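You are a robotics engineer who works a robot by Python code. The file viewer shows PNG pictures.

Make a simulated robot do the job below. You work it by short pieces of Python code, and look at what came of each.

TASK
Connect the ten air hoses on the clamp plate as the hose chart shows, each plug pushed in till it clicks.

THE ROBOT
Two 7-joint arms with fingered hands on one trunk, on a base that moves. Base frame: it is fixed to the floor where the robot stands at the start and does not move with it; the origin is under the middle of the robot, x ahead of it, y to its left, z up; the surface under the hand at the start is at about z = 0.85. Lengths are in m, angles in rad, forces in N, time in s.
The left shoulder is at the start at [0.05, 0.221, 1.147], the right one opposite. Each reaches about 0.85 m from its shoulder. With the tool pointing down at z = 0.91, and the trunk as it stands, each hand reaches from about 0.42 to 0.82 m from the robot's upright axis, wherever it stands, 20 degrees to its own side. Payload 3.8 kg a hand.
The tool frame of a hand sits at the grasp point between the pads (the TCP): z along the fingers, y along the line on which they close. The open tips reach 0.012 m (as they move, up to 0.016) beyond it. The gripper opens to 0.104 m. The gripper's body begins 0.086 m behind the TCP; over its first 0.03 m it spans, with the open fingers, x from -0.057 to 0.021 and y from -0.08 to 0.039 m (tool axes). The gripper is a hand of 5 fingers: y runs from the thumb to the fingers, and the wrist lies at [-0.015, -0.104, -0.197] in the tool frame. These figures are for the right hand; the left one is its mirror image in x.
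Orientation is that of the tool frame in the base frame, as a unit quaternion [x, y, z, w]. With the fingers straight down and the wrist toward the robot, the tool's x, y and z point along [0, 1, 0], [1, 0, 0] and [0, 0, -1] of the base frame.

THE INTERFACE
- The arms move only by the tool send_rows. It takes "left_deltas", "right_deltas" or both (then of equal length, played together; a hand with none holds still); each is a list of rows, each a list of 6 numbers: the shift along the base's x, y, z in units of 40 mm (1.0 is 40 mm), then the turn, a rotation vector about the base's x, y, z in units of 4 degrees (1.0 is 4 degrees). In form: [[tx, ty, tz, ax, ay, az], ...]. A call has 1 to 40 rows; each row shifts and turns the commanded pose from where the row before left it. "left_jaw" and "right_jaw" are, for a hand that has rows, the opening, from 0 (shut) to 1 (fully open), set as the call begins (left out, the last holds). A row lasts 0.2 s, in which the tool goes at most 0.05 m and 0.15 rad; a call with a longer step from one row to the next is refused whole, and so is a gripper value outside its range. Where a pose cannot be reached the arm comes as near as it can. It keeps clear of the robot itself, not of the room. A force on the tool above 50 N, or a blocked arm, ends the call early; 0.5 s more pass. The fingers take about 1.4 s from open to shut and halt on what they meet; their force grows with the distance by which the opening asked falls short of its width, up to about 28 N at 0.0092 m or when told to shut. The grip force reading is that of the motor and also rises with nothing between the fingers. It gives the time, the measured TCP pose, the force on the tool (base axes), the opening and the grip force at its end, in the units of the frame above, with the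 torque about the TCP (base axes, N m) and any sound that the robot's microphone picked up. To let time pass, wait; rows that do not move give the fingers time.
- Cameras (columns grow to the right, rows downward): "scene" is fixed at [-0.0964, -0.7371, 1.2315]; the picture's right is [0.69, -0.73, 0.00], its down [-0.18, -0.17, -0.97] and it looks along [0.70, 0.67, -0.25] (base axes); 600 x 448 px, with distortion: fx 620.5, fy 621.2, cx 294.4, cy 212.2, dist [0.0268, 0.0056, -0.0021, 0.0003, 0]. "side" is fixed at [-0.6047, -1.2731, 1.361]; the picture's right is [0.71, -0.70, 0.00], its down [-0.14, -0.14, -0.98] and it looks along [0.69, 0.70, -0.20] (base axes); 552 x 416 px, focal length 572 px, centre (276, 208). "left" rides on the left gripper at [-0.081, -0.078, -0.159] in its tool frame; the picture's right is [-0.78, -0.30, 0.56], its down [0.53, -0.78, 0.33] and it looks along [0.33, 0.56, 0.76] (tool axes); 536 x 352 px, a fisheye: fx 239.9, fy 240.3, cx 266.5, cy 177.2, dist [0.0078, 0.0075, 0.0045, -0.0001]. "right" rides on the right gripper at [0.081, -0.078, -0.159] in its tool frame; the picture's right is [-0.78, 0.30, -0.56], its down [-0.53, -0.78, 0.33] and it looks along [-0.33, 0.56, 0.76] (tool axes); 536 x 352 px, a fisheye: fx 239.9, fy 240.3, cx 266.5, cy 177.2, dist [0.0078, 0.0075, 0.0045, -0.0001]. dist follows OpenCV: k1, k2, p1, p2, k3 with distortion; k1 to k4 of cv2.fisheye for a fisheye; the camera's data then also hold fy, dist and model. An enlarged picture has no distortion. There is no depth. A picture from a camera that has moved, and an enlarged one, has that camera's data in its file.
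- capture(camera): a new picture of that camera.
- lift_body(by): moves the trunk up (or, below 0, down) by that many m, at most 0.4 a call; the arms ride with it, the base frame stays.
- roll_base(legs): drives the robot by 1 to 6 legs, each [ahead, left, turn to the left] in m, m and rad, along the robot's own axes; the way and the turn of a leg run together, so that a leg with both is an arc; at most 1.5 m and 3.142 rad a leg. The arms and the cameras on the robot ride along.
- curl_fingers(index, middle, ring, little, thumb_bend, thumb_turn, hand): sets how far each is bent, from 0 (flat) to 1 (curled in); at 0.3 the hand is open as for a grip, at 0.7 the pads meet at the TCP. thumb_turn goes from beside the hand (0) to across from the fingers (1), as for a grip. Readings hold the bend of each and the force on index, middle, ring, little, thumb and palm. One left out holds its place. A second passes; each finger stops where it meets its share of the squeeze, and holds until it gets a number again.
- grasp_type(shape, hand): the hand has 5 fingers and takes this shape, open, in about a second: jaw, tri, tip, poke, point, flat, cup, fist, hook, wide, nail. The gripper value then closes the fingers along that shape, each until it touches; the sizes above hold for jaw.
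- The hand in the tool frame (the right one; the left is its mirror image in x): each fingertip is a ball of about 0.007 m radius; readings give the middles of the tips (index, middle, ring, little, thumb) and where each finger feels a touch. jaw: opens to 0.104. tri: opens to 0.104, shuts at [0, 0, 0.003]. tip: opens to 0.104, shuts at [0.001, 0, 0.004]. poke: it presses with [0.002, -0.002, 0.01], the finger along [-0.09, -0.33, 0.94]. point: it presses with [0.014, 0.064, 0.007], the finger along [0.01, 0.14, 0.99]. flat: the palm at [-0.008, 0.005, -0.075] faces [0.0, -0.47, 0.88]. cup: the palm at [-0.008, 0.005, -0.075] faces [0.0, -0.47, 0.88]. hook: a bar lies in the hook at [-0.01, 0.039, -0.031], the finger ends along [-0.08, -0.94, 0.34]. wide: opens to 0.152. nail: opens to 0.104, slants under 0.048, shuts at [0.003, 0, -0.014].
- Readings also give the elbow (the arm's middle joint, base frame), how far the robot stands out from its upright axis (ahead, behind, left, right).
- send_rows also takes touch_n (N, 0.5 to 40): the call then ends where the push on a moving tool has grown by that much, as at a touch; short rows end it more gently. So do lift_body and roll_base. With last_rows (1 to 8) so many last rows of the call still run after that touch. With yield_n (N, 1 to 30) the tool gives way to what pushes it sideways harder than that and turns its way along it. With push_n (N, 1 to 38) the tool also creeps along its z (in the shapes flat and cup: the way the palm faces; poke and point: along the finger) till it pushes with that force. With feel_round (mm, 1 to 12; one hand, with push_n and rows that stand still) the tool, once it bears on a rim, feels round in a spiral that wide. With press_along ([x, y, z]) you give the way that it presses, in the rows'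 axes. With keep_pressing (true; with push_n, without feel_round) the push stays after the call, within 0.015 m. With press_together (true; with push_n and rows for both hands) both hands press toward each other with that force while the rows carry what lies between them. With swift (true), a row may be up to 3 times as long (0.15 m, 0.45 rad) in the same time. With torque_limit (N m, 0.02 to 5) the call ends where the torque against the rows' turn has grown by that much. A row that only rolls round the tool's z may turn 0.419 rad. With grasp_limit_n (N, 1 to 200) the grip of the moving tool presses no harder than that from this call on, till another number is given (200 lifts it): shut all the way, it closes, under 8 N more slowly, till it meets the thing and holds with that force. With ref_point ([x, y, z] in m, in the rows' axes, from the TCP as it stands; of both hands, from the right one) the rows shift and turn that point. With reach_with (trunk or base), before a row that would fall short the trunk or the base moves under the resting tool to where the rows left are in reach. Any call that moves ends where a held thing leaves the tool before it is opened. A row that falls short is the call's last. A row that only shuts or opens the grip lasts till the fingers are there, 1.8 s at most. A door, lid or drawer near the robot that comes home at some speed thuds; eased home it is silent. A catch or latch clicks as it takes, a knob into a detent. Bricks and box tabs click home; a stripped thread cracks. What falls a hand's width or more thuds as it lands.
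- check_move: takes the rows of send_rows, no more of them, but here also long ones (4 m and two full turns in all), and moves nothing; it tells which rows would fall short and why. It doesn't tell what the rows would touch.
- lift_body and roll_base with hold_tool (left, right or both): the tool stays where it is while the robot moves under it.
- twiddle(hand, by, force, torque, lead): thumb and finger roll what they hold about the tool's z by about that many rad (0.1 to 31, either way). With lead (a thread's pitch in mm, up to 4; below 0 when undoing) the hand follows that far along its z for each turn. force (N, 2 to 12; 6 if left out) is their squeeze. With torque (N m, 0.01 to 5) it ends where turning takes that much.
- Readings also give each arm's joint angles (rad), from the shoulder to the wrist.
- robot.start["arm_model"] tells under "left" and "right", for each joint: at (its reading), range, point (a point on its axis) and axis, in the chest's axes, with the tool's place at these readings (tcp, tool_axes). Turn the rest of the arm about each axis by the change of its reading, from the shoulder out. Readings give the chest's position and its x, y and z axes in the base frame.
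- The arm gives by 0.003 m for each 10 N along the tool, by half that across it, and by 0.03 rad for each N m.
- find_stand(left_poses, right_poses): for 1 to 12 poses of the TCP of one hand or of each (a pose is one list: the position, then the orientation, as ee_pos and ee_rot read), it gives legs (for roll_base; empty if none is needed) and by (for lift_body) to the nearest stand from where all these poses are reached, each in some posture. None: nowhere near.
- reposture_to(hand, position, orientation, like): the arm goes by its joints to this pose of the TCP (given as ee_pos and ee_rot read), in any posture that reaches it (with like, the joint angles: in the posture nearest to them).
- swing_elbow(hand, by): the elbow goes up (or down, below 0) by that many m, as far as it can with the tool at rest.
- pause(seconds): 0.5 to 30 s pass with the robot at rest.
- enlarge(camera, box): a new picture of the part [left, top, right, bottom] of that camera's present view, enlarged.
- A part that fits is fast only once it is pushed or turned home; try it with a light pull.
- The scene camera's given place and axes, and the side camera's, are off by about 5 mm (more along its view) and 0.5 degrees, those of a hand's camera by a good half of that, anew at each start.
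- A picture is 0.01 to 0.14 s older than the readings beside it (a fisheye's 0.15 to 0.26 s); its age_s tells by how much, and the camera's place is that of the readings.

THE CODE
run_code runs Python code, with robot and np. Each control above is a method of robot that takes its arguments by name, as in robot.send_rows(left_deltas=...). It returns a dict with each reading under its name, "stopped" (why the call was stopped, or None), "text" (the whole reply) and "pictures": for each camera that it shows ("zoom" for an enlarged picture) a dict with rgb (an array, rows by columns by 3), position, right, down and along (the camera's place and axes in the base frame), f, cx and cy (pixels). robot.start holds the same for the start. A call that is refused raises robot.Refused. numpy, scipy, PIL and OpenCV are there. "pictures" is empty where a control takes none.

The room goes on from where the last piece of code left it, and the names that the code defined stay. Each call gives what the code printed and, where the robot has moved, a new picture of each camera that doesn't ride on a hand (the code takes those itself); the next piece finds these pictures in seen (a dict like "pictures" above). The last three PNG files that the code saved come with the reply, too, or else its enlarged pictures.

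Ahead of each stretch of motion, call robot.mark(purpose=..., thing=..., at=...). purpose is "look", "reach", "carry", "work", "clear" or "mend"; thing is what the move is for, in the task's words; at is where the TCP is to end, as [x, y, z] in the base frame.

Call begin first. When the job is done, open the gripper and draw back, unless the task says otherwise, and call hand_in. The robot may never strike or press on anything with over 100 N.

Request:
begin()

```text
The code runs in /workdir/runs/start0.
t: 0.0
left_ee_pos: [0.5317, 0.2802, 1.1825]
left_ee_rot: [0.707, 0.707, -0.001, 0.0]
left_wrist_force: [-0.2, -0.4, 0.0]
left_ft_torque: [-0.02, 0.0, -0.01]
left_finger_gap: 0.104
left_grip_force: 0.1
left_shape: jaw
left_bend: [0.3, 0.3, 0.3, 0.3, 0.3, 0.97]
left_finger forces: [0.0, 0.0, 0.0, 0.0, 0.0, 0.1]
left_fingertips: [[-0.0057, 0.0581, 0.0034], [0.0104, 0.0596, 0.0038], [0.0285, 0.0598, -0.0005], [0.0429, 0.057, -0.0186], [0.0001, -0.0595, 0.0011]]
left_joint angles: [1.431, 0.731, -0.412, 1.726, 0.937, -2.011, 0.454]
left_elbow: [0.2709, 0.4075, 1.1128]
right_ee_pos: [0.4812, -0.134, 1.1712]
right_ee_rot: [0.708, 0.707, 0.001, 0.0]
right_wrist_force: [-0.7, 0.3, 0.4]
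right_ft_torque: [0.0, 0.01, -0.02]
right_finger_gap: 0.1036
right_grip_force: 0.0
right_shape: jaw
right_bend: [0.3, 0.3, 0.3, 0.3, 0.3, 0.97]
right_finger forces: [0.0, 0.1, 0.1, 0.0, 0.1, 0.1]
right_fingertips: [[0.0059, 0.0583, 0.0026], [-0.0113, 0.0587, 0.0039], [-0.028, 0.059, -0.0004], [-0.0433, 0.0567, -0.0194], [-0.0006, -0.0591, 0.0017]]
right_joint angles: [1.641, 0.648, -0.782, 1.934, 1.114, -2.011, 0.956]
right_elbow: [0.2973, -0.3826, 1.1516]
trunk travel left (down, up): [-0.225, 0.231]
robot x, y, heading: [0.0037, -0.0025, 0.002]
stands out: [0.608, 0.317, 0.485, 0.458]
chest position: [0.0108, 0.0011, 1.1517]
chest axes: [[0.99, 0.0, -0.1411], [0.0, 1.0, 0.0], [0.1411, 0.0, 0.99]]
at 0 s; pictures: scene, side
```

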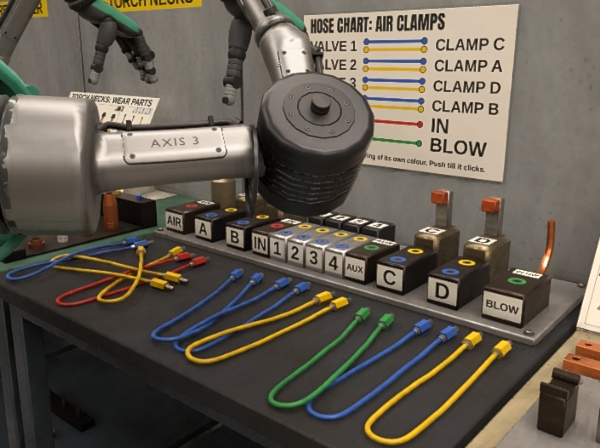

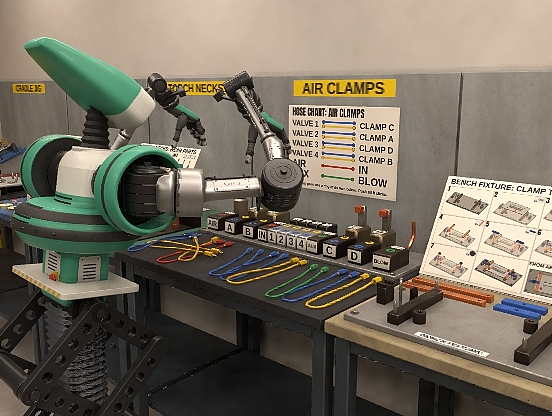

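```python
from PIL import Image
import cv2, json
print(robot.start.keys())
print(robot.start['arm_model'])
def save(p,name):
    Image.fromarray(p['rgb']).save(name)
r=robot.enlarge(camera='side',box=[280,95,410,210]); save(r['pictures']['zoom'],'chart.png'); print({k:v for k,v in r['pictures']['zoom'].items() if k!='rgb'}, r['pictures']['zoom']['rgb'].shape)
r=robot.capture(camera='left'); L0=r['pictures']['left']; save(L0,'l.png'); print({k:v for k,v in L0.items() if k!='rgb'})
r=robot.capture(camera='right'); R0=r['pictures']['right']; save(R0,'r.png'); print({k:v for k,v in R0.items() if k!='rgb'})
```

```text
dict_keys(['stopped', 'text', 't', 'left_ee_pos', 'left_ee_rot', 'left_wrist_force', 'left_ft_torque', 'left_finger_gap', 'left_grip_force', 'left_shape', 'left_bend', 'left_finger forces', 'left_fingertips', 'left_joint angles', 'left_elbow', 'right_ee_pos', 'right_ee_rot', 'right_wrist_force', 'right_ft_torque', 'right_finger_gap', 'right_grip_force', 'right_shape', 'right_bend', 'right_finger forces', 'right_fingertips', 'right_joint angles', 'right_elbow', 'trunk travel left (down, up)', 'robot x, y, heading', 'stands out', 'chest position', 'chest axes', 'pictures', 'arm_model'])
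{'left': {'at': [1.43134, 0.73129, -0.4112, 1.72578, 0.93637, -2.0101, 0.45379], 'range': [[-1.15192, 2.96706], [-0.40143, 2.56563], [-2.56563, 2.56563], [0.03491, 2.51327], [-2.86234, 2.86234], [-2.00713, 2.00713], [-3.00197, 3.00197]], 'point': [[0.0396, 0.152, 0.0002], [0.0396, 0.2211, 0.0002], [0.1042, 0.2796, -0.0088], [0.2665, 0.4073, -0.0042], [0.3185, 0.3837, 0.0888], [0.3794, 0.2952, 0.2842], [0.4183, 0.2952, 0.2454]], 'axis': [[0.0, -1.0, 0.0], [0.1387, 0.0, 0.9903], [-0.7372, -0.6678, 0.1032], [0.5507, -0.6823, -0.4808], [-0.2731, 0.3971, -0.8762], [-0.3089, -0.8988, -0.3111], [-0.7085, -0.0008, 0.7058]], 'slides': [False, False, False, False, False, False, False], 'tcp': [0.5106, 0.2804, 0.1036], 'tool_axes': [[-0.0006, 1.0, 0.0005], [0.99, 0.0005, 0.1411], [0.1411, 0.0006, -0.99]]}, 'right': {'at': [1.64096, 0.64734, -0.78173, 1.9333, 1.11404, -2.0101, 0.95609], 'range': [[-1.15192, 2.96706], [-0.40143, 2.56563], [-2.56563, 2.56563], [0.03491, 2.51327], [-2.86234, 2.86234], [-2.00713, 2.00713], [-3.00197, 3.00197]], 'point': [[0.0396, -0.1521, 0.0002], [0.0396, -0.2211, 0.0002], [0.1094, -0.274, 0.0051], [0.2831, -0.3806, 0.0384], [0.3161, -0.3138, 0.1181], [0.3311, -0.1489, 0.2675], [0.37, -0.1489, 0.2287]], 'axis': [[0.0, -1.0, 0.0], [0.0704, 0.0, -0.9975], [0.7957, -0.6031, 0.0562], [-0.4766, -0.5661, 0.6726], [0.0673, 0.7393, 0.67], [0.5765, -0.5769, 0.5786], [0.7084, 0.0, -0.7058]], 'slides': [False, False, False, False, False, False, False], 'tcp': [0.4623, -0.1339, 0.0869], 'tool_axes': [[0.0001, 1.0, 0.0001], [0.99, -0.0002, 0.141], [0.141, 0.0001, -0.99]]}}
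{'position': array([-0.6047, -1.2731,  1.361 ]), 'right': array([ 0.7107, -0.7035,  0.    ]), 'down': array([-0.1402, -0.1416, -0.98  ]), 'along': array([ 0.6894,  0.6964, -0.1992]), 'f': 2067.2, 'cx': 26.4, 'cy': 408.8, 'age_s': 0.044} (416, 552, 3)
{'position': array([0.4533, 0.2004, 1.3408]), 'right': array([-0.2952, -0.7754, -0.5582]), 'down': array([-0.7765,  0.5352, -0.3327]), 'along': array([ 0.5567,  0.3353, -0.76  ]), 'f': 239.9, 'cx': 266.5, 'cy': 177.2, 'fy': 240.3, 'dist': array([ 0.0078,  0.0075,  0.0045, -0.0001]), 'model': 'fisheye', 'age_s': 0.175}
{'position': array([ 0.4019, -0.0529,  1.3316]), 'right': array([ 0.2965, -0.7763,  0.5564]), 'down': array([-0.7768, -0.5349, -0.3324]), 'along': array([ 0.5556, -0.3337, -0.7615]), 'f': 239.9, 'cx': 266.5, 'cy': 177.2, 'fy': 240.3, 'dist': array([ 0.0078,  0.0075,  0.0045, -0.0001]), 'model': 'fisheye', 'age_s': 0.208}
at 0 s; pictures: chart.png, l.png, r.png
```

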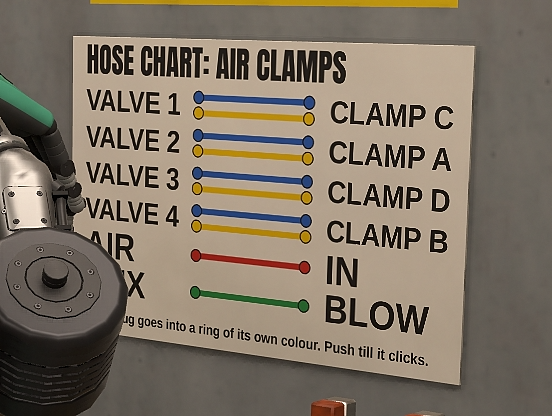

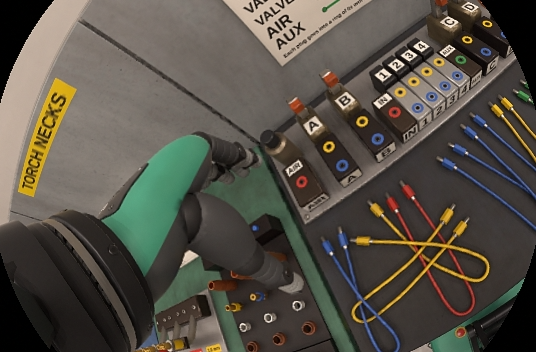

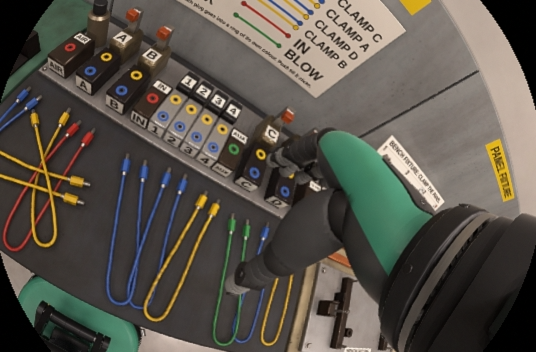

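```python
S0=robot.capture(camera='scene')['pictures']['scene']
D0=robot.capture(camera='side')['pictures']['side']
print({k:v for k,v in S0.items() if k!='rgb'})
def zoom(cam,box,name=None):
    p=robot.enlarge(camera=cam,box=box)['pictures']['zoom']
    if name: save(p,name)
    return p
z1=zoom('scene',[390,270,550,390],'z1.png')
z2=zoom('scene',[240,200,400,320],'z2.png')
z3=zoom('scene',[70,185,250,320],'z3.png')
```

```text
{'position': array([-0.0964, -0.7371,  1.2315]), 'right': array([ 0.6864, -0.7272,  0.    ]), 'down': array([-0.1787, -0.1687, -0.9693]), 'along': array([ 0.7049,  0.6654, -0.2458]), 'f': 620.5, 'cx': 294.4, 'cy': 212.2, 'fy': 621.2, 'dist': array([ 0.0268,  0.0056, -0.0021,  0.0003,  0.    ]), 'model': 'radial', 'age_s': 0.054}
at 0 s; pictures: z1.png, z2.png, z3.png
```

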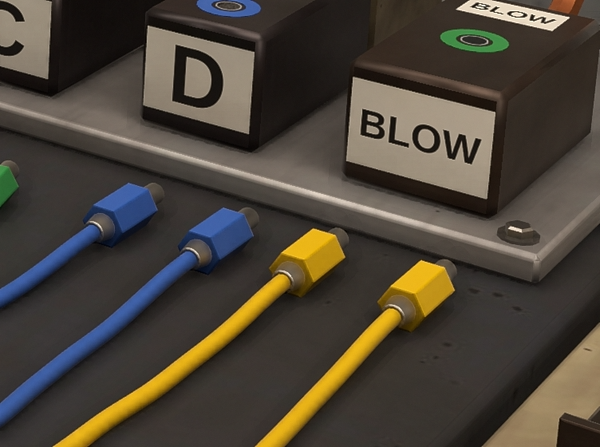

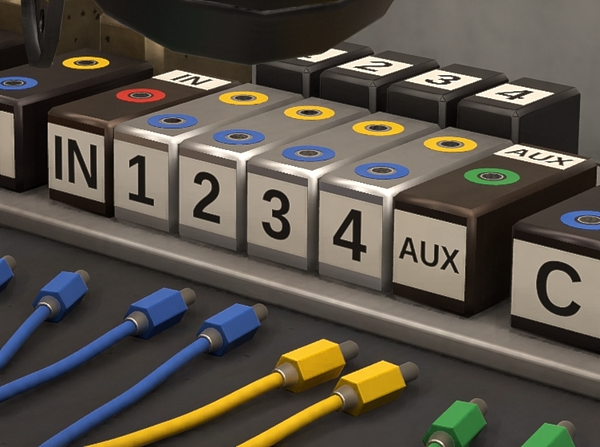

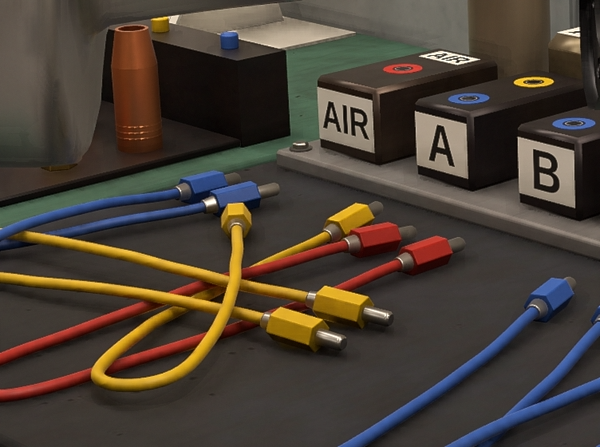

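```python
za=zoom('right',[40,20,190,140],'za.png')
zb=zoom('right',[135,70,315,215],'zb.png')
zc=zoom('left',[280,110,420,220],'zc.png')
for p in (za,zb,zc): print({k:v for k,v in p.items() if k!='rgb'},p['rgb'].shape)
```

```text
{'position': array([ 0.4019, -0.0529,  1.3316]), 'right': array([ 0.2965, -0.7763,  0.5564]), 'down': array([-0.7768, -0.5349, -0.3324]), 'along': array([ 0.5556, -0.3337, -0.7615]), 'f': 398.2, 'cx': 668.3, 'cy': 531.6, 'age_s': 0.208} (536, 536, 3)
{'position': array([ 0.4019, -0.0529,  1.3316]), 'right': array([ 0.2965, -0.7763,  0.5564]), 'down': array([-0.7768, -0.5349, -0.3324]), 'along': array([ 0.5556, -0.3337, -0.7615]), 'f': 611.7, 'cx': 401.4, 'cy': 377.5, 'age_s': 0.208} (536, 536, 3)
{'position': array([0.4533, 0.2004, 1.3408]), 'right': array([-0.2952, -0.7754, -0.5582]), 'down': array([-0.7765,  0.5352, -0.3327]), 'along': array([ 0.5567,  0.3353, -0.76  ]), 'f': 758.7, 'cx': -42.9, 'cy': 315.1, 'age_s': 0.175} (536, 536, 3)
at 0 s; pictures: za.png, zb.png, zc.png
```

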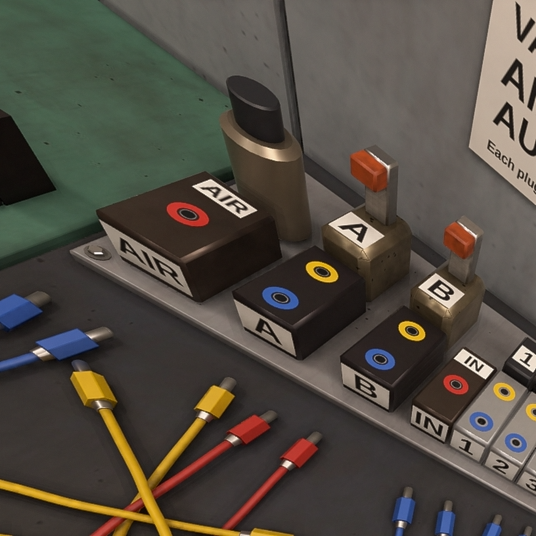

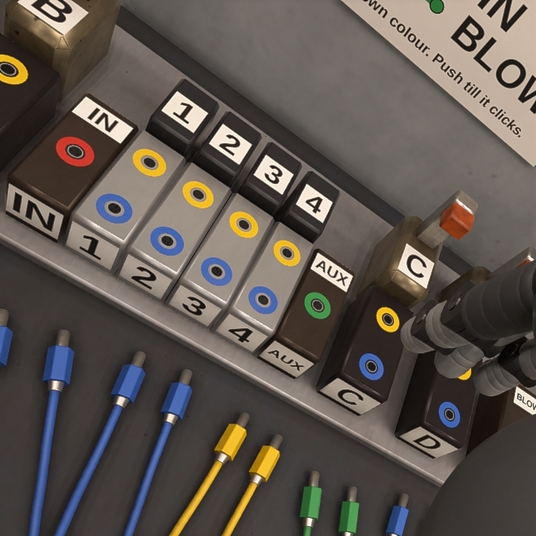

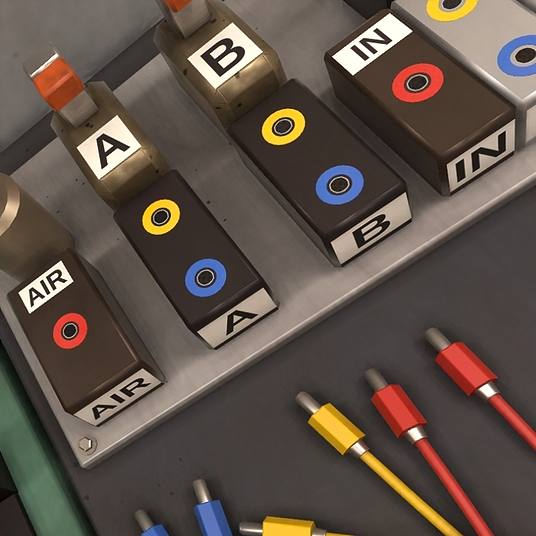

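```python
lib = r'''
import numpy as np, cv2
from PIL import Image
from scipy.spatial.transform import Rotation as Rot
def save(p,name):
    Image.fromarray(p['rgb'] if isinstance(p,dict) else p).save(name)
def camR(p):
    M=np.array([p['right'],p['down'],p['along']],float)
    U,_,Vt=np.linalg.svd(M); return U@Vt
def proj(p,X):
    X=np.asarray(X,float); sh=X.shape[:-1]
    c=(X.reshape(-1,3)-p['position'])@camR(p).T
    f=p['f']; fy=p.get('fy',f); m=p.get('model')
    if m=='fisheye':
        r=np.hypot(c[:,0],c[:,1]); th=np.arctan2(r,c[:,2]); k=p['dist']
        td=th*(1+k[0]*th**2+k[1]*th**4+k[2]*th**6+k[3]*th**8)
        s=td/np.maximum(r,1e-12); x=c[:,0]*s; y=c[:,1]*s
    else:
        z=np.where(c[:,2]>1e-4,c[:,2],1e-4)
        x=c[:,0]/z; y=c[:,1]/z
        if m=='radial':
            k1,k2,p1,p2,k3=p['dist']; r2=x*x+y*y; rad=1+k1*r2+k2*r2*r2+k3*r2**3
            x,y=x*rad+2*p1*x*y+p2*(r2+2*x*x), y*rad+p1*(r2+2*y*y)+2*p2*x*y
    return np.stack([f*x+p['cx'],fy*y+p['cy']],-1).reshape(sh+(2,))
def ray(p,uv):
    uv=np.asarray(uv,float); f=p['f']; fy=p.get('fy',f); m=p.get('model')
    x=(uv[0]-p['cx'])/f; y=(uv[1]-p['cy'])/fy
    if m=='fisheye':
        td=np.hypot(x,y); th=td; k=p['dist']
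        for _ in range(20): th=td/(1+k[0]*th**2+k[1]*th**4+k[2]*th**6+k[3]*th**8)
        c=np.array([np.sin(th)*x/td,np.sin(th)*y/td,np.cos(th)])
    elif m=='radial':
        K=np.array([[f,0,p['cx']],[0,fy,p['cy']],[0,0,1]])
        q=cv2.undistortPoints(uv.reshape(1,1,2),K,np.array(p['dist'])).ravel(); c=np.array([q[0],q[1],1])
    else: c=np.array([x,y,1.])
    d=camR(p).T@c; return np.array(p['position'],float), d/np.linalg.norm(d)
def onz(p,uv,z):
    o,d=ray(p,uv); return o+d*(z-o[2])/d[2]
def tri(rays):
    A=np.zeros((3,3)); b=np.zeros(3)
    for o,d in rays:
        M=np.eye(3)-np.outer(d,d); A+=M; b+=M@o
    X=np.linalg.solve(A,b)
    return X,[np.linalg.norm(np.cross(X-o,d)) for o,d in rays]
def ortho(pics,z,xr,yr,res):
    # image: up = +x, left = +y
    xs=np.arange(xr[1],xr[0],-res); ys=np.arange(yr[1],yr[0],-res)
    G=np.stack(np.broadcast_arrays(xs[:,None],ys[None,:],z),-1)
    out=np.zeros(G.shape[:2]+(3,),np.uint8); best=np.full(G.shape[:2],-1.0)
    for p in pics:
        uv=proj(p,G).astype(np.float32); h,w=p['rgb'].shape[:2]
        m=np.minimum(np.minimum(uv[...,0],w-1-uv[...,0]),np.minimum(uv[...,1],h-1-uv[...,1]))
        im=cv2.remap(p['rgb'],uv[...,0]-0.5*OFF,uv[...,1]-0.5*OFF,cv2.INTER_LINEAR)
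        sel=(m>0)&(m>best); out[sel]=im[sel]; best[sel]=m[sel]
    return out
OFF=0
def grid(im,xr,yr,res,step=0.05):
    im=im.copy()
    for x in np.arange(np.ceil(xr[0]/step)*step,xr[1],step):
        v=int(round((xr[1]-x)/res)); cv2.line(im,(0,v),(12,v),(255,255,255),1); cv2.putText(im,'%.2f'%x,(14,v+4),0,0.4,(255,255,255),1)
    for y in np.arange(np.ceil(yr[0]/step)*step,yr[1],step):
        u=int(round((yr[1]-y)/res)); cv2.line(im,(u,0),(u,12),(255,255,255),1); cv2.putText(im,'%.2f'%y,(u-15,24),0,0.4,(255,255,255),1)
    for x in np.arange(np.ceil(xr[0]/step)*step,xr[1],step):
        for y in np.arange(np.ceil(yr[0]/step)*step,yr[1],step):
            cv2.drawMarker(im,(int(round((yr[1]-y)/res)),int(round((xr[1]-x)/res))),(255,255,255),cv2.MARKER_CROSS,5,1)
    return im
'''
open('lib.py','w').write(lib); exec(lib)
def tiles(cam,x0,y0,x1,y1,s=80,ov=10):
    out=[]
    for x in np.arange(x0,x1-ov,s-ov):
        for y in np.arange(y0,y1-ov,s-ov):
            xx=min(x,x1-s); yy=min(y,y1-s)
            out.append(zoom(cam,[int(xx),int(yy),int(xx+s),int(yy+s)]))
    return out
import time; t=time.time()
TR=tiles('right',0,10,340,352,90)
TL=tiles('left',270,20,536,352,90)
print(len(TR),len(TL),time.time()-t)
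X,e=tri([ray(za,(187,214)),ray(zc,(70,331))]);print(X,e)
X,e=tri([ray(za,(456,384)),ray(zc,(417,83))]);print(X,e)
X,e=tri([ray(za,(299,450)),ray(zc,(464,367))]);print(X,e)
```

```text
25 20 71.2813949584961
[0.6984129  0.31663638 0.91374905] [np.float64(0.0037797278699133368), np.float64(0.0037797278699133845)]
[0.71506776 0.0726008  0.91026262] [np.float64(0.003479553642366847), np.float64(0.0034795536423669437)]
[0.57719351 0.14030707 0.85980086] [np.float64(0.0035415944746088777), np.float64(0.0035415944746089124)]
at 0 s; pictures: 055_zoom.png, 056_zoom.png, 057_zoom.png
```

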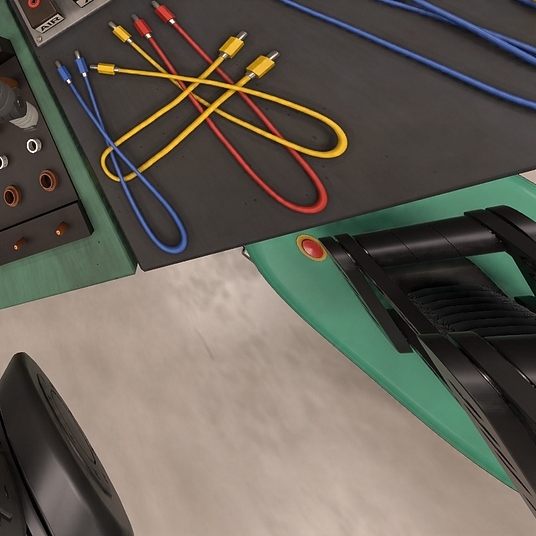

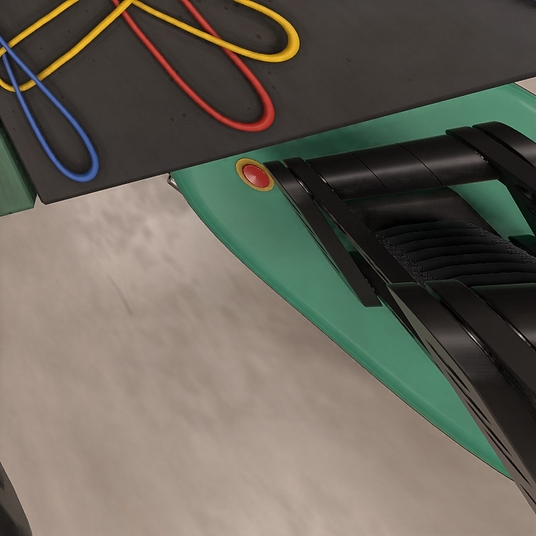

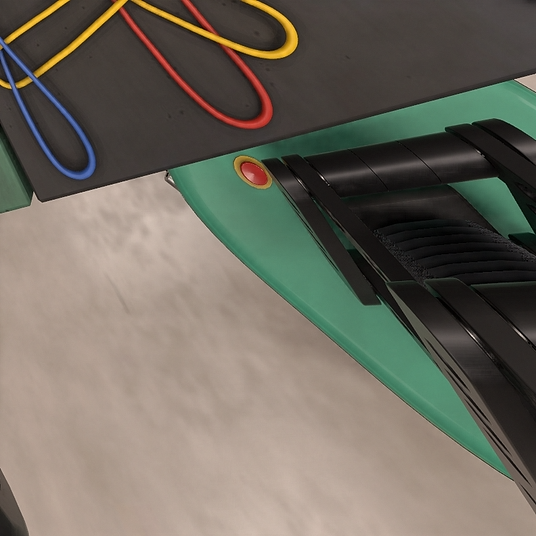

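```python
xr=(0.28,0.90); yr=(-0.48,0.48); res=0.0008
save(grid(ortho(TR,0.857,xr,yr,res),xr,yr,res),'oR.png')
save(grid(ortho(TL,0.857,xr,yr,res),xr,yr,res),'oL.png')
```

```text
at 0 s; pictures: oR.png, oL.png
```

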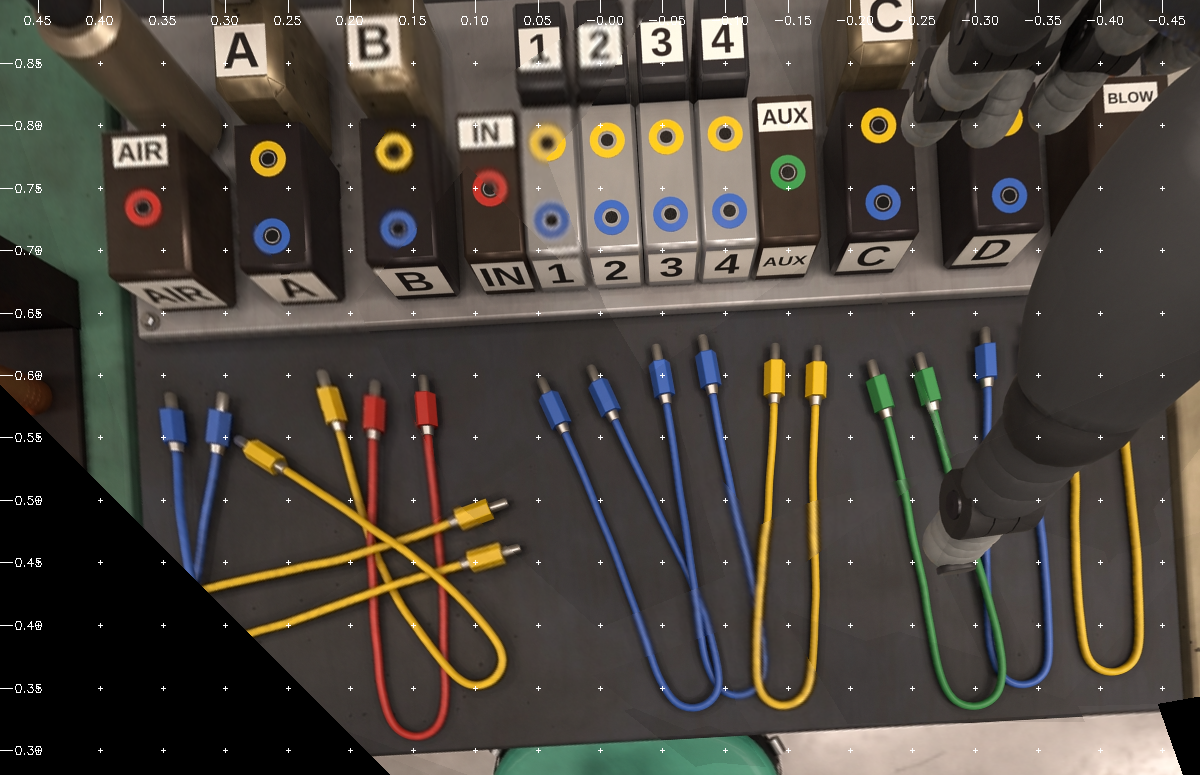

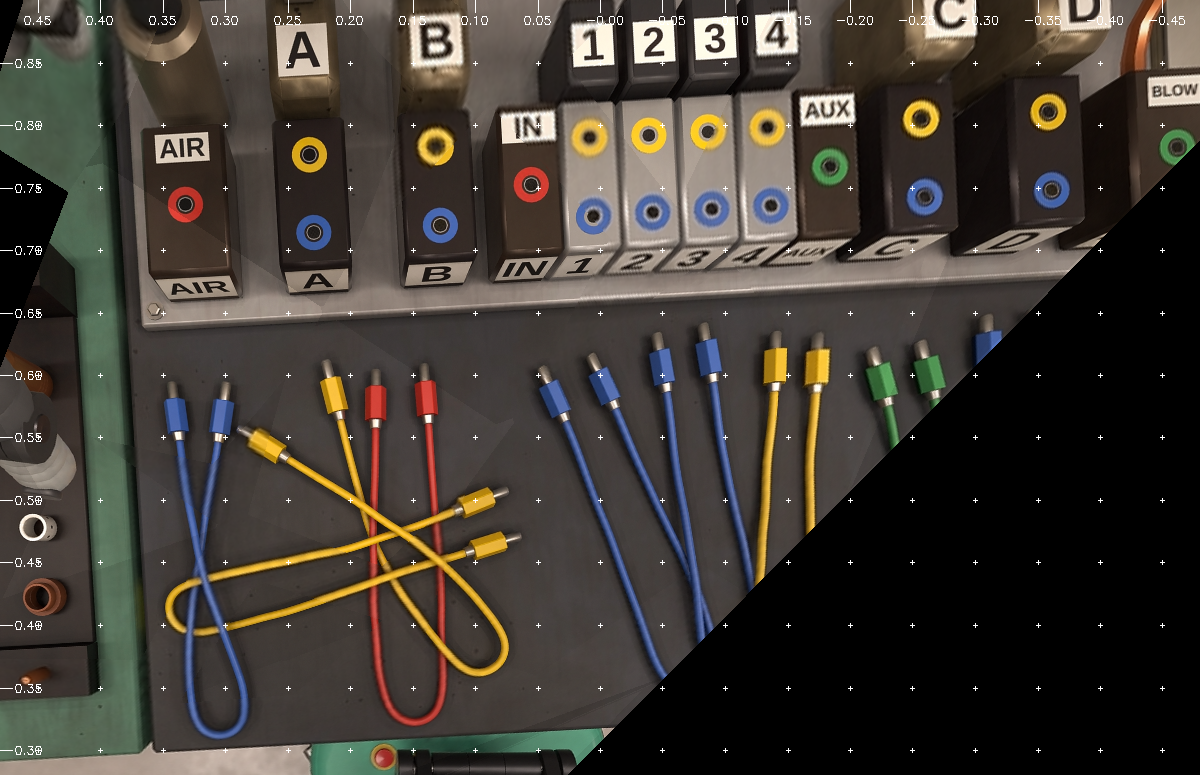

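```python
lib2=r'''
def cmask(rgb,col):
    h=cv2.cvtColor(rgb,cv2.COLOR_RGB2HSV).astype(int); H,S,V=h[...,0],h[...,1],h[...,2]
    if col=='b': m=(H>100)&(H<125)&(S>90)&(V>60)
    if col=='y': m=(H>16)&(H<34)&(S>130)&(V>100)
    if col=='r': m=((H<8)|(H>172))&(S>130)&(V>90)
    if col=='g': m=(H>50)&(H<85)&(S>90)&(V>55)
    return m.astype(np.uint8)
def onz_many(p,uv,z):
    uv=np.asarray(uv,float)
    c=np.stack([(uv[:,0]-p['cx'])/p['f'],(uv[:,1]-p['cy'])/p.get('fy',p['f']),np.ones(len(uv))],1)
    d=c@camR(p); o=np.array(p['position'],float)
    return o+d*((z-o[2])/d[:,2])[:,None]
def find_ring(p,X,col,tol=0.018):
    m=cmask(p['rgb'],col); h,w=m.shape
    cs,_=cv2.findContours(m,cv2.RETR_EXTERNAL,cv2.CHAIN_APPROX_NONE)
    best=None; u0=proj(p,X); sc=p['f']/abs((np.asarray(X)-p['position'])@p['along'])
    for c in cs:
        c=c[:,0,:].astype(float)
        if len(c)<25 or c[:,0].min()<1 or c[:,1].min()<1 or c[:,0].max()>w-2 or c[:,1].max()>h-2: continue
        if np.linalg.norm(c.mean(0)-u0)>tol*sc: continue
        P=onz_many(p,c,X[2])[:,:2]
        A=np.c_[2*P,np.ones(len(P))]; s=np.linalg.lstsq(A,(P**2).sum(1),rcond=None)[0]
        r=np.sqrt(s[2]+s[0]**2+s[1]**2); e=np.std(np.linalg.norm(P-s[:2],axis=1))
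        if not(0.009<r<0.0155) or e>0.0009: continue
        C=np.array([s[0],s[1],X[2]]); d=np.linalg.norm(proj(p,C)-u0)
        if best is None or d<best[0]: best=(d,proj(p,C),r,e,C)
    return best
'''
open('lib2.py','w').write(lib2); exec(lib2)
# rough socket positions from the left mosaic
cl=np.array(L0['position'])
def fromL(u,v,z=0.911):
    P=np.array([0.90-v*0.0008,0.48-u*0.0008,0.857]); return cl+(P-cl)*(z-cl[2])/(P[2]-cl[2])
px={'AIR_r':(185,204),'A_b':(313,232),'A_y':(309,155),'B_b':(440,225),'B_y':(436,146),'IN_r':(531,184),'1_b':(593,216),'1_y':(589,137),'2_b':(652,212),'2_y':(648,135),'3_b':(711,209),'3_y':(707,131),'4_b':(771,205),'4_y':(767,127),'AUX_g':(830,166),'C_b':(925,196),'C_y':(921,118),'D_b':(1052,189),'D_y':(1048,111),'BLOW_g':(1177,147)}
SK={k:fromL(*v)-[0.004,0,0] for k,v in px.items()}
def zoom_at(cam,full,X,half,name=None):
    u=proj(full,X); h,w=full['rgb'].shape[:2]
    a=half*w/h if cam in('scene','side') else half
    x0=int(np.clip(u[0]-a,0,w-2*a)); y0=int(np.clip(u[1]-half,0,h-2*half))
    return zoom(cam,[x0,y0,int(x0+2*a),int(y0+2*half)],name)
Z0={'scene':[],'side':[],'left':list(TL),'right':list(TR)}
for k in ['A_b','IN_r','3_b','C_b','D_b','BLOW_g']:
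    Z0['scene'].append(zoom_at('scene',S0,SK[k],37))
for k in ['A_b','2_b','D_b']:
    Z0['side'].append(zoom_at('side',D0,SK[k],34))
for k in ['A_b','IN_r','3_b','C_b','D_b']:
    Z0['left'].append(zoom_at('left',L0,SK[k]+[0.02,0,0],26)); Z0['right'].append(zoom_at('right',R0,SK[k]+[0.02,0,0],26))
OB=[]
for cam in Z0:
    for k,X in SK.items():
        c=[(find_ring(p,X,k[-1]),p) for p in Z0[cam]]; c=[a for a in c if a[0] is not None]
        if c:
            b,p=max(c,key=lambda a:a[1]['f']); OB.append((cam,k,{a:p[a] for a in p if a!='rgb'},b[1]))
            print(cam,k,np.round(b[4],4),'r %.4f e %.5f f %d'%(b[2],b[3],p['f']), 'spread',np.round(np.ptp([a[0][4] for a in c],axis=0)[:2]*1000,2))
save(Z0['scene'][2],'a.png');save(Z0['side'][1],'b.png');save(Z0['left'][-3],'c.png')
```

```text
scene AIR_r [0.7095 0.3344 0.911 ] r 0.0137 e 0.00062 f 3748 spread [0. 0.]
scene A_b [0.6892 0.2407 0.911 ] r 0.0131 e 0.00037 f 3748 spread [0. 0.]
scene A_y [0.7451 0.2437 0.911 ] r 0.0129 e 0.00037 f 3748 spread [0. 0.]
scene B_b [0.6943 0.1489 0.911 ] r 0.0131 e 0.00035 f 3752 spread [0.39 0.31]
scene B_y [0.7504 0.1519 0.911 ] r 0.0129 e 0.00029 f 3752 spread [0. 0.]
scene IN_r [0.7236 0.0829 0.911 ] r 0.0133 e 0.00036 f 3752 spread [0. 0.]
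scene 1_b [0.7002 0.0373 0.911 ] r 0.0124 e 0.00026 f 3752 spread [0.12 0.17]
scene 1_y [0.7563 0.0403 0.911 ] r 0.0131 e 0.00028 f 3752 spread [0.15 0.14]
scene 2_b [ 0.7026 -0.0057  0.911 ] r 0.0123 e 0.00027 f 3752 spread [0.17 0.17]
scene 2_y [ 0.7585 -0.0028  0.911 ] r 0.0131 e 0.00029 f 3748 spread [0. 0.]
scene 3_b [ 0.7047 -0.0488  0.911 ] r 0.0124 e 0.00026 f 3748 spread [0. 0.]
scene 3_y [ 0.7609 -0.0457  0.911 ] r 0.0131 e 0.00033 f 3748 spread [0. 0.]
scene 4_b [ 0.707  -0.0918  0.911 ] r 0.0124 e 0.00025 f 3748 spread [0. 0.]
scene 4_y [ 0.7631 -0.0886  0.911 ] r 0.0131 e 0.00026 f 3748 spread [0.05 0.05]
scene AUX_g [ 0.7349 -0.1343  0.911 ] r 0.0128 e 0.00023 f 3748 spread [0. 0.]
scene C_b [ 0.7131 -0.2031  0.911 ] r 0.0129 e 0.00022 f 3748 spread [0. 0.]
scene C_y [ 0.7693 -0.2     0.911 ] r 0.0130 e 0.00028 f 3756 spread [0.16 0.01]
scene D_b [ 0.7183 -0.295   0.911 ] r 0.0130 e 0.00021 f 3756 spread [0. 0.]
scene D_y [ 0.7743 -0.2919  0.911 ] r 0.0129 e 0.00021 f 3756 spread [0. 0.]
scene BLOW_g [ 0.7485 -0.3856  0.911 ] r 0.0129 e 0.00020 f 3761 spread [0. 0.]
side A_b [0.7016 0.2592 0.911 ] r 0.0132 e 0.00072 f 3496 spread [0. 0.]
side A_y [0.7579 0.2627 0.911 ] r 0.0132 e 0.00074 f 3496 spread [0.04 0.12]
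side B_b [0.7056 0.1662 0.911 ] r 0.0130 e 0.00076 f 3496 spread [0.04 0.11]
side B_y [0.7621 0.1697 0.911 ] r 0.0131 e 0.00065 f 3496 spread [0.29 0.25]
side IN_r [0.7347 0.0999 0.911 ] r 0.0142 e 0.00077 f 3496 spread [0.26 0.37]
side 1_b [0.7105 0.0535 0.911 ] r 0.0120 e 0.00054 f 3496 spread [0.41 0.53]
side 1_y [0.7674 0.0574 0.911 ] r 0.0136 e 0.00065 f 3496 spread [0. 0.]
side 2_b [0.7125 0.0104 0.911 ] r 0.0121 e 0.00058 f 3496 spread [0. 0.]
side 2_y [0.7691 0.0139 0.911 ] r 0.0136 e 0.00074 f 3496 spread [0. 0.]
side 3_b [ 0.7142 -0.0328  0.911 ] r 0.0120 e 0.00054 f 3496 spread [0. 0.]
side 3_y [ 0.7711 -0.0292  0.911 ] r 0.0135 e 0.00071 f 3496 spread [0. 0.]
side 4_b [ 0.7164 -0.0761  0.911 ] r 0.0118 e 0.00059 f 3496 spread [0. 0.]
side 4_y [ 0.7731 -0.0724  0.911 ] r 0.0137 e 0.00075 f 3496 spread [0. 0.]
side AUX_g [ 0.744  -0.1186  0.911 ] r 0.0126 e 0.00049 f 3496 spread [0.19 0.19]
side C_b [ 0.721  -0.1878  0.911 ] r 0.0124 e 0.00048 f 3496 spread [0. 0.]
side C_y [ 0.7776 -0.1846  0.911 ] r 0.0128 e 0.00059 f 3496 spread [0. 0.]
side D_b [ 0.7255 -0.2804  0.911 ] r 0.0128 e 0.00043 f 3496 spread [0. 0.]
side D_y [ 0.7816 -0.2769  0.911 ] r 0.0130 e 0.00050 f 3496 spread [0. 0.]
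side BLOW_g [ 0.755  -0.3708  0.911 ] r 0.0126 e 0.00053 f 3496 spread [0. 0.]
left AIR_r [0.7052 0.3173 0.911 ] r 0.0125 e 0.00013 f 1305 spread [0.72 0.54]
left A_b [0.6849 0.226  0.911 ] r 0.0125 e 0.00009 f 1999 spread [0.83 0.25]
left A_y [0.7402 0.2292 0.911 ] r 0.0125 e 0.00009 f 1999 spread [1.31 0.28]
left B_b [0.6903 0.1362 0.911 ] r 0.0126 e 0.00013 f 974 spread [0.71 0.07]
left B_y [0.7456 0.1391 0.911 ] r 0.0125 e 0.00015 f 974 spread [1.03 0.01]
left IN_r [0.719  0.0716 0.911 ] r 0.0126 e 0.00009 f 1639 spread [0.97 0.02]
left 1_b [0.6965 0.0273 0.911 ] r 0.0122 e 0.00013 f 974 spread [0.9  0.05]
left 1_y [0.7516 0.0302 0.911 ] r 0.0126 e 0.00011 f 1639 spread [0.94 0.24]
left 2_b [ 0.6988 -0.0148  0.911 ] r 0.0122 e 0.00011 f 1104 spread [0.62 0.2 ]
left 2_y [ 0.7542 -0.0119  0.911 ] r 0.0125 e 0.00018 f 783 spread [0.86 0.14]
left 3_b [ 0.7012 -0.0567  0.911 ] r 0.0123 e 0.00011 f 1104 spread [0.72 0.16]
left 3_y [ 0.7566 -0.054   0.911 ] r 0.0126 e 0.00014 f 1104 spread [1.08 0.17]
left 4_b [ 0.7036 -0.0987  0.911 ] r 0.0123 e 0.00011 f 1104 spread [0.58 0.17]
left 4_y [ 0.759  -0.0961  0.911 ] r 0.0126 e 0.00014 f 1104 spread [0.8  0.33]
left AUX_g [ 0.7313 -0.1406  0.911 ] r 0.0125 e 0.00013 f 1104 spread [0.37 0.19]
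left C_b [ 0.7101 -0.208   0.911 ] r 0.0127 e 0.00029 f 386 spread [0.37 0.12]
left C_y [ 0.7656 -0.2055  0.911 ] r 0.0125 e 0.00028 f 386 spread [0.43 0.25]
left D_b [ 0.7153 -0.2983  0.911 ] r 0.0127 e 0.00028 f 386 spread [0.28 0.12]
left D_y [ 0.7708 -0.2959  0.911 ] r 0.0125 e 0.00030 f 386 spread [0.25 0.12]
right AIR_r [0.6964 0.3181 0.911 ] r 0.0127 e 0.00035 f 308 spread [0.05 0.02]
right A_b [0.6763 0.2266 0.911 ] r 0.0126 e 0.00012 f 1058 spread [0.04 0.35]
right A_y [0.7311 0.2296 0.911 ] r 0.0125 e 0.00013 f 1058 spread [0.16 0.59]
right B_b [0.6813 0.1367 0.911 ] r 0.0126 e 0.00014 f 887 spread [0.09 0.42]
right B_y [0.7361 0.1397 0.911 ] r 0.0125 e 0.00015 f 887 spread [0.14 0.41]
right IN_r [0.7098 0.0723 0.911 ] r 0.0126 e 0.00008 f 1711 spread [0.32 0.85]
right 1_b [0.6873 0.0278 0.911 ] r 0.0120 e 0.00016 f 887 spread [0.09 0.83]
right 1_y [0.7419 0.0311 0.911 ] r 0.0124 e 0.00009 f 1711 spread [0.41 0.75]
right 2_b [ 0.6894 -0.014   0.911 ] r 0.0122 e 0.00007 f 1999 spread [0.26 0.94]
right 2_y [ 0.7442 -0.011   0.911 ] r 0.0124 e 0.00008 f 1999 spread [0.18 0.71]
right 3_b [ 0.6918 -0.0559  0.911 ] r 0.0122 e 0.00008 f 1999 spread [0.26 1.1 ]
right 3_y [ 0.7464 -0.0528  0.911 ] r 0.0124 e 0.00009 f 1999 spread [0.28 0.77]
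right 4_b [ 0.6941 -0.0978  0.911 ] r 0.0122 e 0.00007 f 1999 spread [0.08 0.58]
right 4_y [ 0.7487 -0.0947  0.911 ] r 0.0124 e 0.00009 f 1999 spread [0.24 1.03]
right AUX_g [ 0.7213 -0.1392  0.911 ] r 0.0124 e 0.00008 f 1999 spread [0.01 0.27]
right C_b [ 0.7001 -0.2064  0.911 ] r 0.0125 e 0.00009 f 1999 spread [0.17 1.07]
right C_y [ 0.7548 -0.2033  0.911 ] r 0.0125 e 0.00010 f 1999 spread [0.44 1.24]
right D_b [ 0.705 -0.296  0.911] r 0.0126 e 0.00010 f 1999 spread [0.06 0.07]
at 0 s; pictures: a.png, b.png, c.png
```

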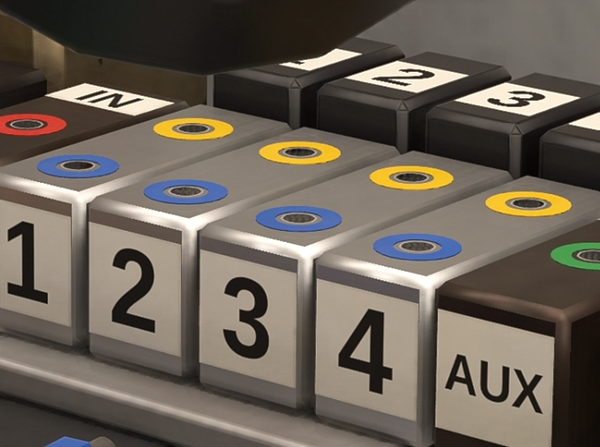

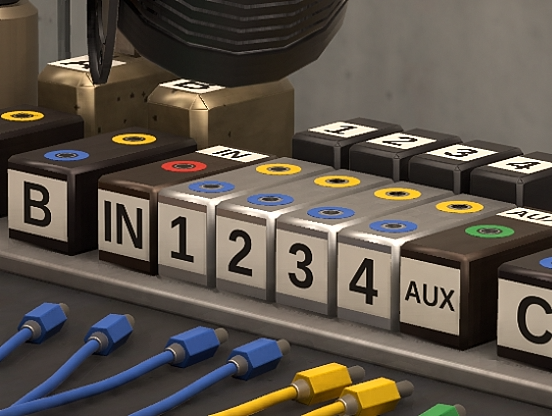

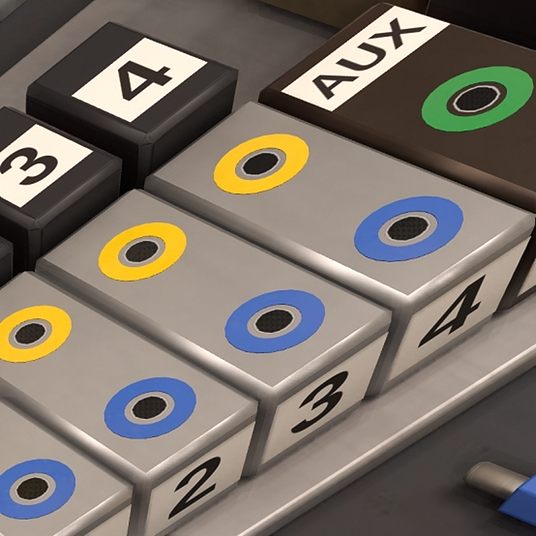

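```python
from scipy.optimize import least_squares
# check half pixel convention
for off in (0,0.5,1.0):
    sp=[]
    for cam in ('left','right'):
        for k,X in SK.items():
            c=[(find_ring(p,X,k[-1]),p) for p in Z0[cam]]; c=[onz(p,b[1]+off,0.911) for b,p in c if b is not None]
            if len(c)>1: sp.append(np.std(c,axis=0)[:2])
    print(off,np.mean(sp,axis=0)*1000)
```

```text
0 [0.18497176 0.17665308]
0.5 [0.10302231 0.08736736]
1.0 [0.34387564 0.29701388]
at 0 s; pictures: none, as the robot has not moved
```

```python
def fixp(p):
    if p.get('fixed'): return p
    p['cx']-=0.5; p['cy']-=0.5; p['fixed']=True; return p
for cam in Z0:
    for p in Z0[cam]: fixp(p)
for p in (S0,D0,L0,R0): fixp(p)
def zoom(cam,box,name=None):
    p=fixp(robot.enlarge(camera=cam,box=box)['pictures']['zoom']); p['cam']=cam
    if name: save(p,name)
    return p
def cap(cam):
    p=fixp(robot.capture(camera=cam)['pictures'][cam]); p['cam']=cam; return p
OB=[]
for cam in Z0:
    for k,X in SK.items():
        c=[(find_ring(p,X,k[-1]),p) for p in Z0[cam]]; c=[a for a in c if a[0] is not None]
        if c:
            b,p=max(c,key=lambda a:a[1]['f']); OB.append((cam,k,{a:p[a] for a in p if a!='rgb'},b[1]))
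def corr(p,d):
    q=dict(p); Rm=camR(p); q['position']=np.array(p['position'])+Rm.T@d[:3]
    R2=Rot.from_rotvec(d[3:]).as_matrix().T@Rm
    q['right'],q['down'],q['along']=R2; return q
cams=['scene','side','left','right']; keys=list(SK)
def resid(x):
    D={c:x[6*i:6*i+6] for i,c in enumerate(cams)}; z=x[24]; P=x[25:].reshape(-1,2)
    r=[]
    for cam,k,p,uv in OB:
        X=np.r_[P[keys.index(k)],z]; q=corr(p,D[cam]); dist=np.linalg.norm(X-p['position'])
        r+=list((proj(q,X)-uv)/p['f']*dist/0.0002)
    for c in cams:
        s=1 if c in('scene','side') else 0.55
        r+=list(D[c][:3]/(0.004*s))+list(D[c][3:]/(np.radians(0.4)*s))
    return np.array(r)
x0=np.r_[np.zeros(24),0.911,np.array([SK[k][:2] for k in keys]).ravel()]
s=least_squares(resid,x0,x_scale=0.001)
x=s.x; print(np.round(x[:24].reshape(4,6)*[1e3,1e3,1e3,57.3,57.3,57.3],2), x[24], np.std(s.fun[:-24]))
cov=np.linalg.inv(s.jac.T@s.jac); print('sd',np.sqrt(np.diag(cov))[24:28])
P=x[25:].reshape(-1,2); SK={k:np.r_[P[i],x[24]] for i,k in enumerate(keys)}
CAL={c:x[6*i:6*i+6] for i,c in enumerate(cams)}
o=(SK['2_b']+SK['3_b'])/2; ey=SK['A_b']-SK['D_b']; ey/=np.linalg.norm(ey); ex=np.cross(ey,[0,0,1])
print(o,np.degrees(np.arctan2(ex[1],ex[0])))
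for k in keys: print(k,np.round(SK[k],4),np.round([(SK[k]-o)@ex*1000,(SK[k]-o)@ey*1000],2))
```

```text
[[-1.4   4.54  6.83 -0.05  0.13 -0.01]
 [ 1.79  0.1  -2.55 -0.27  0.1  -0.04]
 [-0.45  1.01 -2.63 -0.31  0.21  0.23]
 [ 0.73 -0.66  1.02  0.08  0.18  0.07]] 0.9092565120059967 0.31136405908351794
sd [0.0018128  0.00205889 0.0020629  0.00195749]
[ 0.69496542 -0.03648538  0.90925651] 3.1406602454508263
AIR_r [0.7007 0.3178 0.9093] [ 25.1 353.4]
A_b [0.6806 0.2263 0.9093] [4.0000e-02 2.6315e+02]
A_y [0.7357 0.2293 0.9093] [ 55.26 263.14]
B_b [0.6855 0.136  0.9093] [2.0000e-02 1.7271e+02]
B_y [0.7407 0.139  0.9093] [ 55.29 172.67]
IN_r [0.7143 0.0712 0.9093] [ 25.19 106.49]
1_b [0.6915 0.0266 0.9093] [4.000e-02 6.321e+01]
1_y [0.7467 0.0297 0.9093] [55.31 63.27]
2_b [ 0.6938 -0.0154  0.9093] [-1.000e-02  2.108e+01]
2_y [ 0.749  -0.0125  0.9093] [55.27 20.97]
3_b [ 0.6961 -0.0575  0.9093] [ 1.000e-02 -2.108e+01]
3_y [ 0.7514 -0.0546  0.9093] [ 55.36 -21.19]
4_b [ 0.6985 -0.0997  0.9093] [  0.07 -63.29]
4_y [ 0.7537 -0.0967  0.9093] [ 55.37 -63.37]
AUX_g [ 0.726  -0.1415  0.9093] [  25.21 -106.56]
C_b [ 0.7044 -0.209   0.9093] [-8.0000e-02 -1.7277e+02]
C_y [ 0.7596 -0.2062  0.9093] [  55.25 -172.96]
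D_b [ 0.7094 -0.2994  0.9093] [ 4.000e-02 -2.633e+02]
D_y [ 0.7646 -0.2965  0.9093] [  55.29 -263.47]
BLOW_g [ 0.7393 -0.3885  0.9093] [  25.   -353.89]
at 0 s; pictures: none, as the robot has not moved
```

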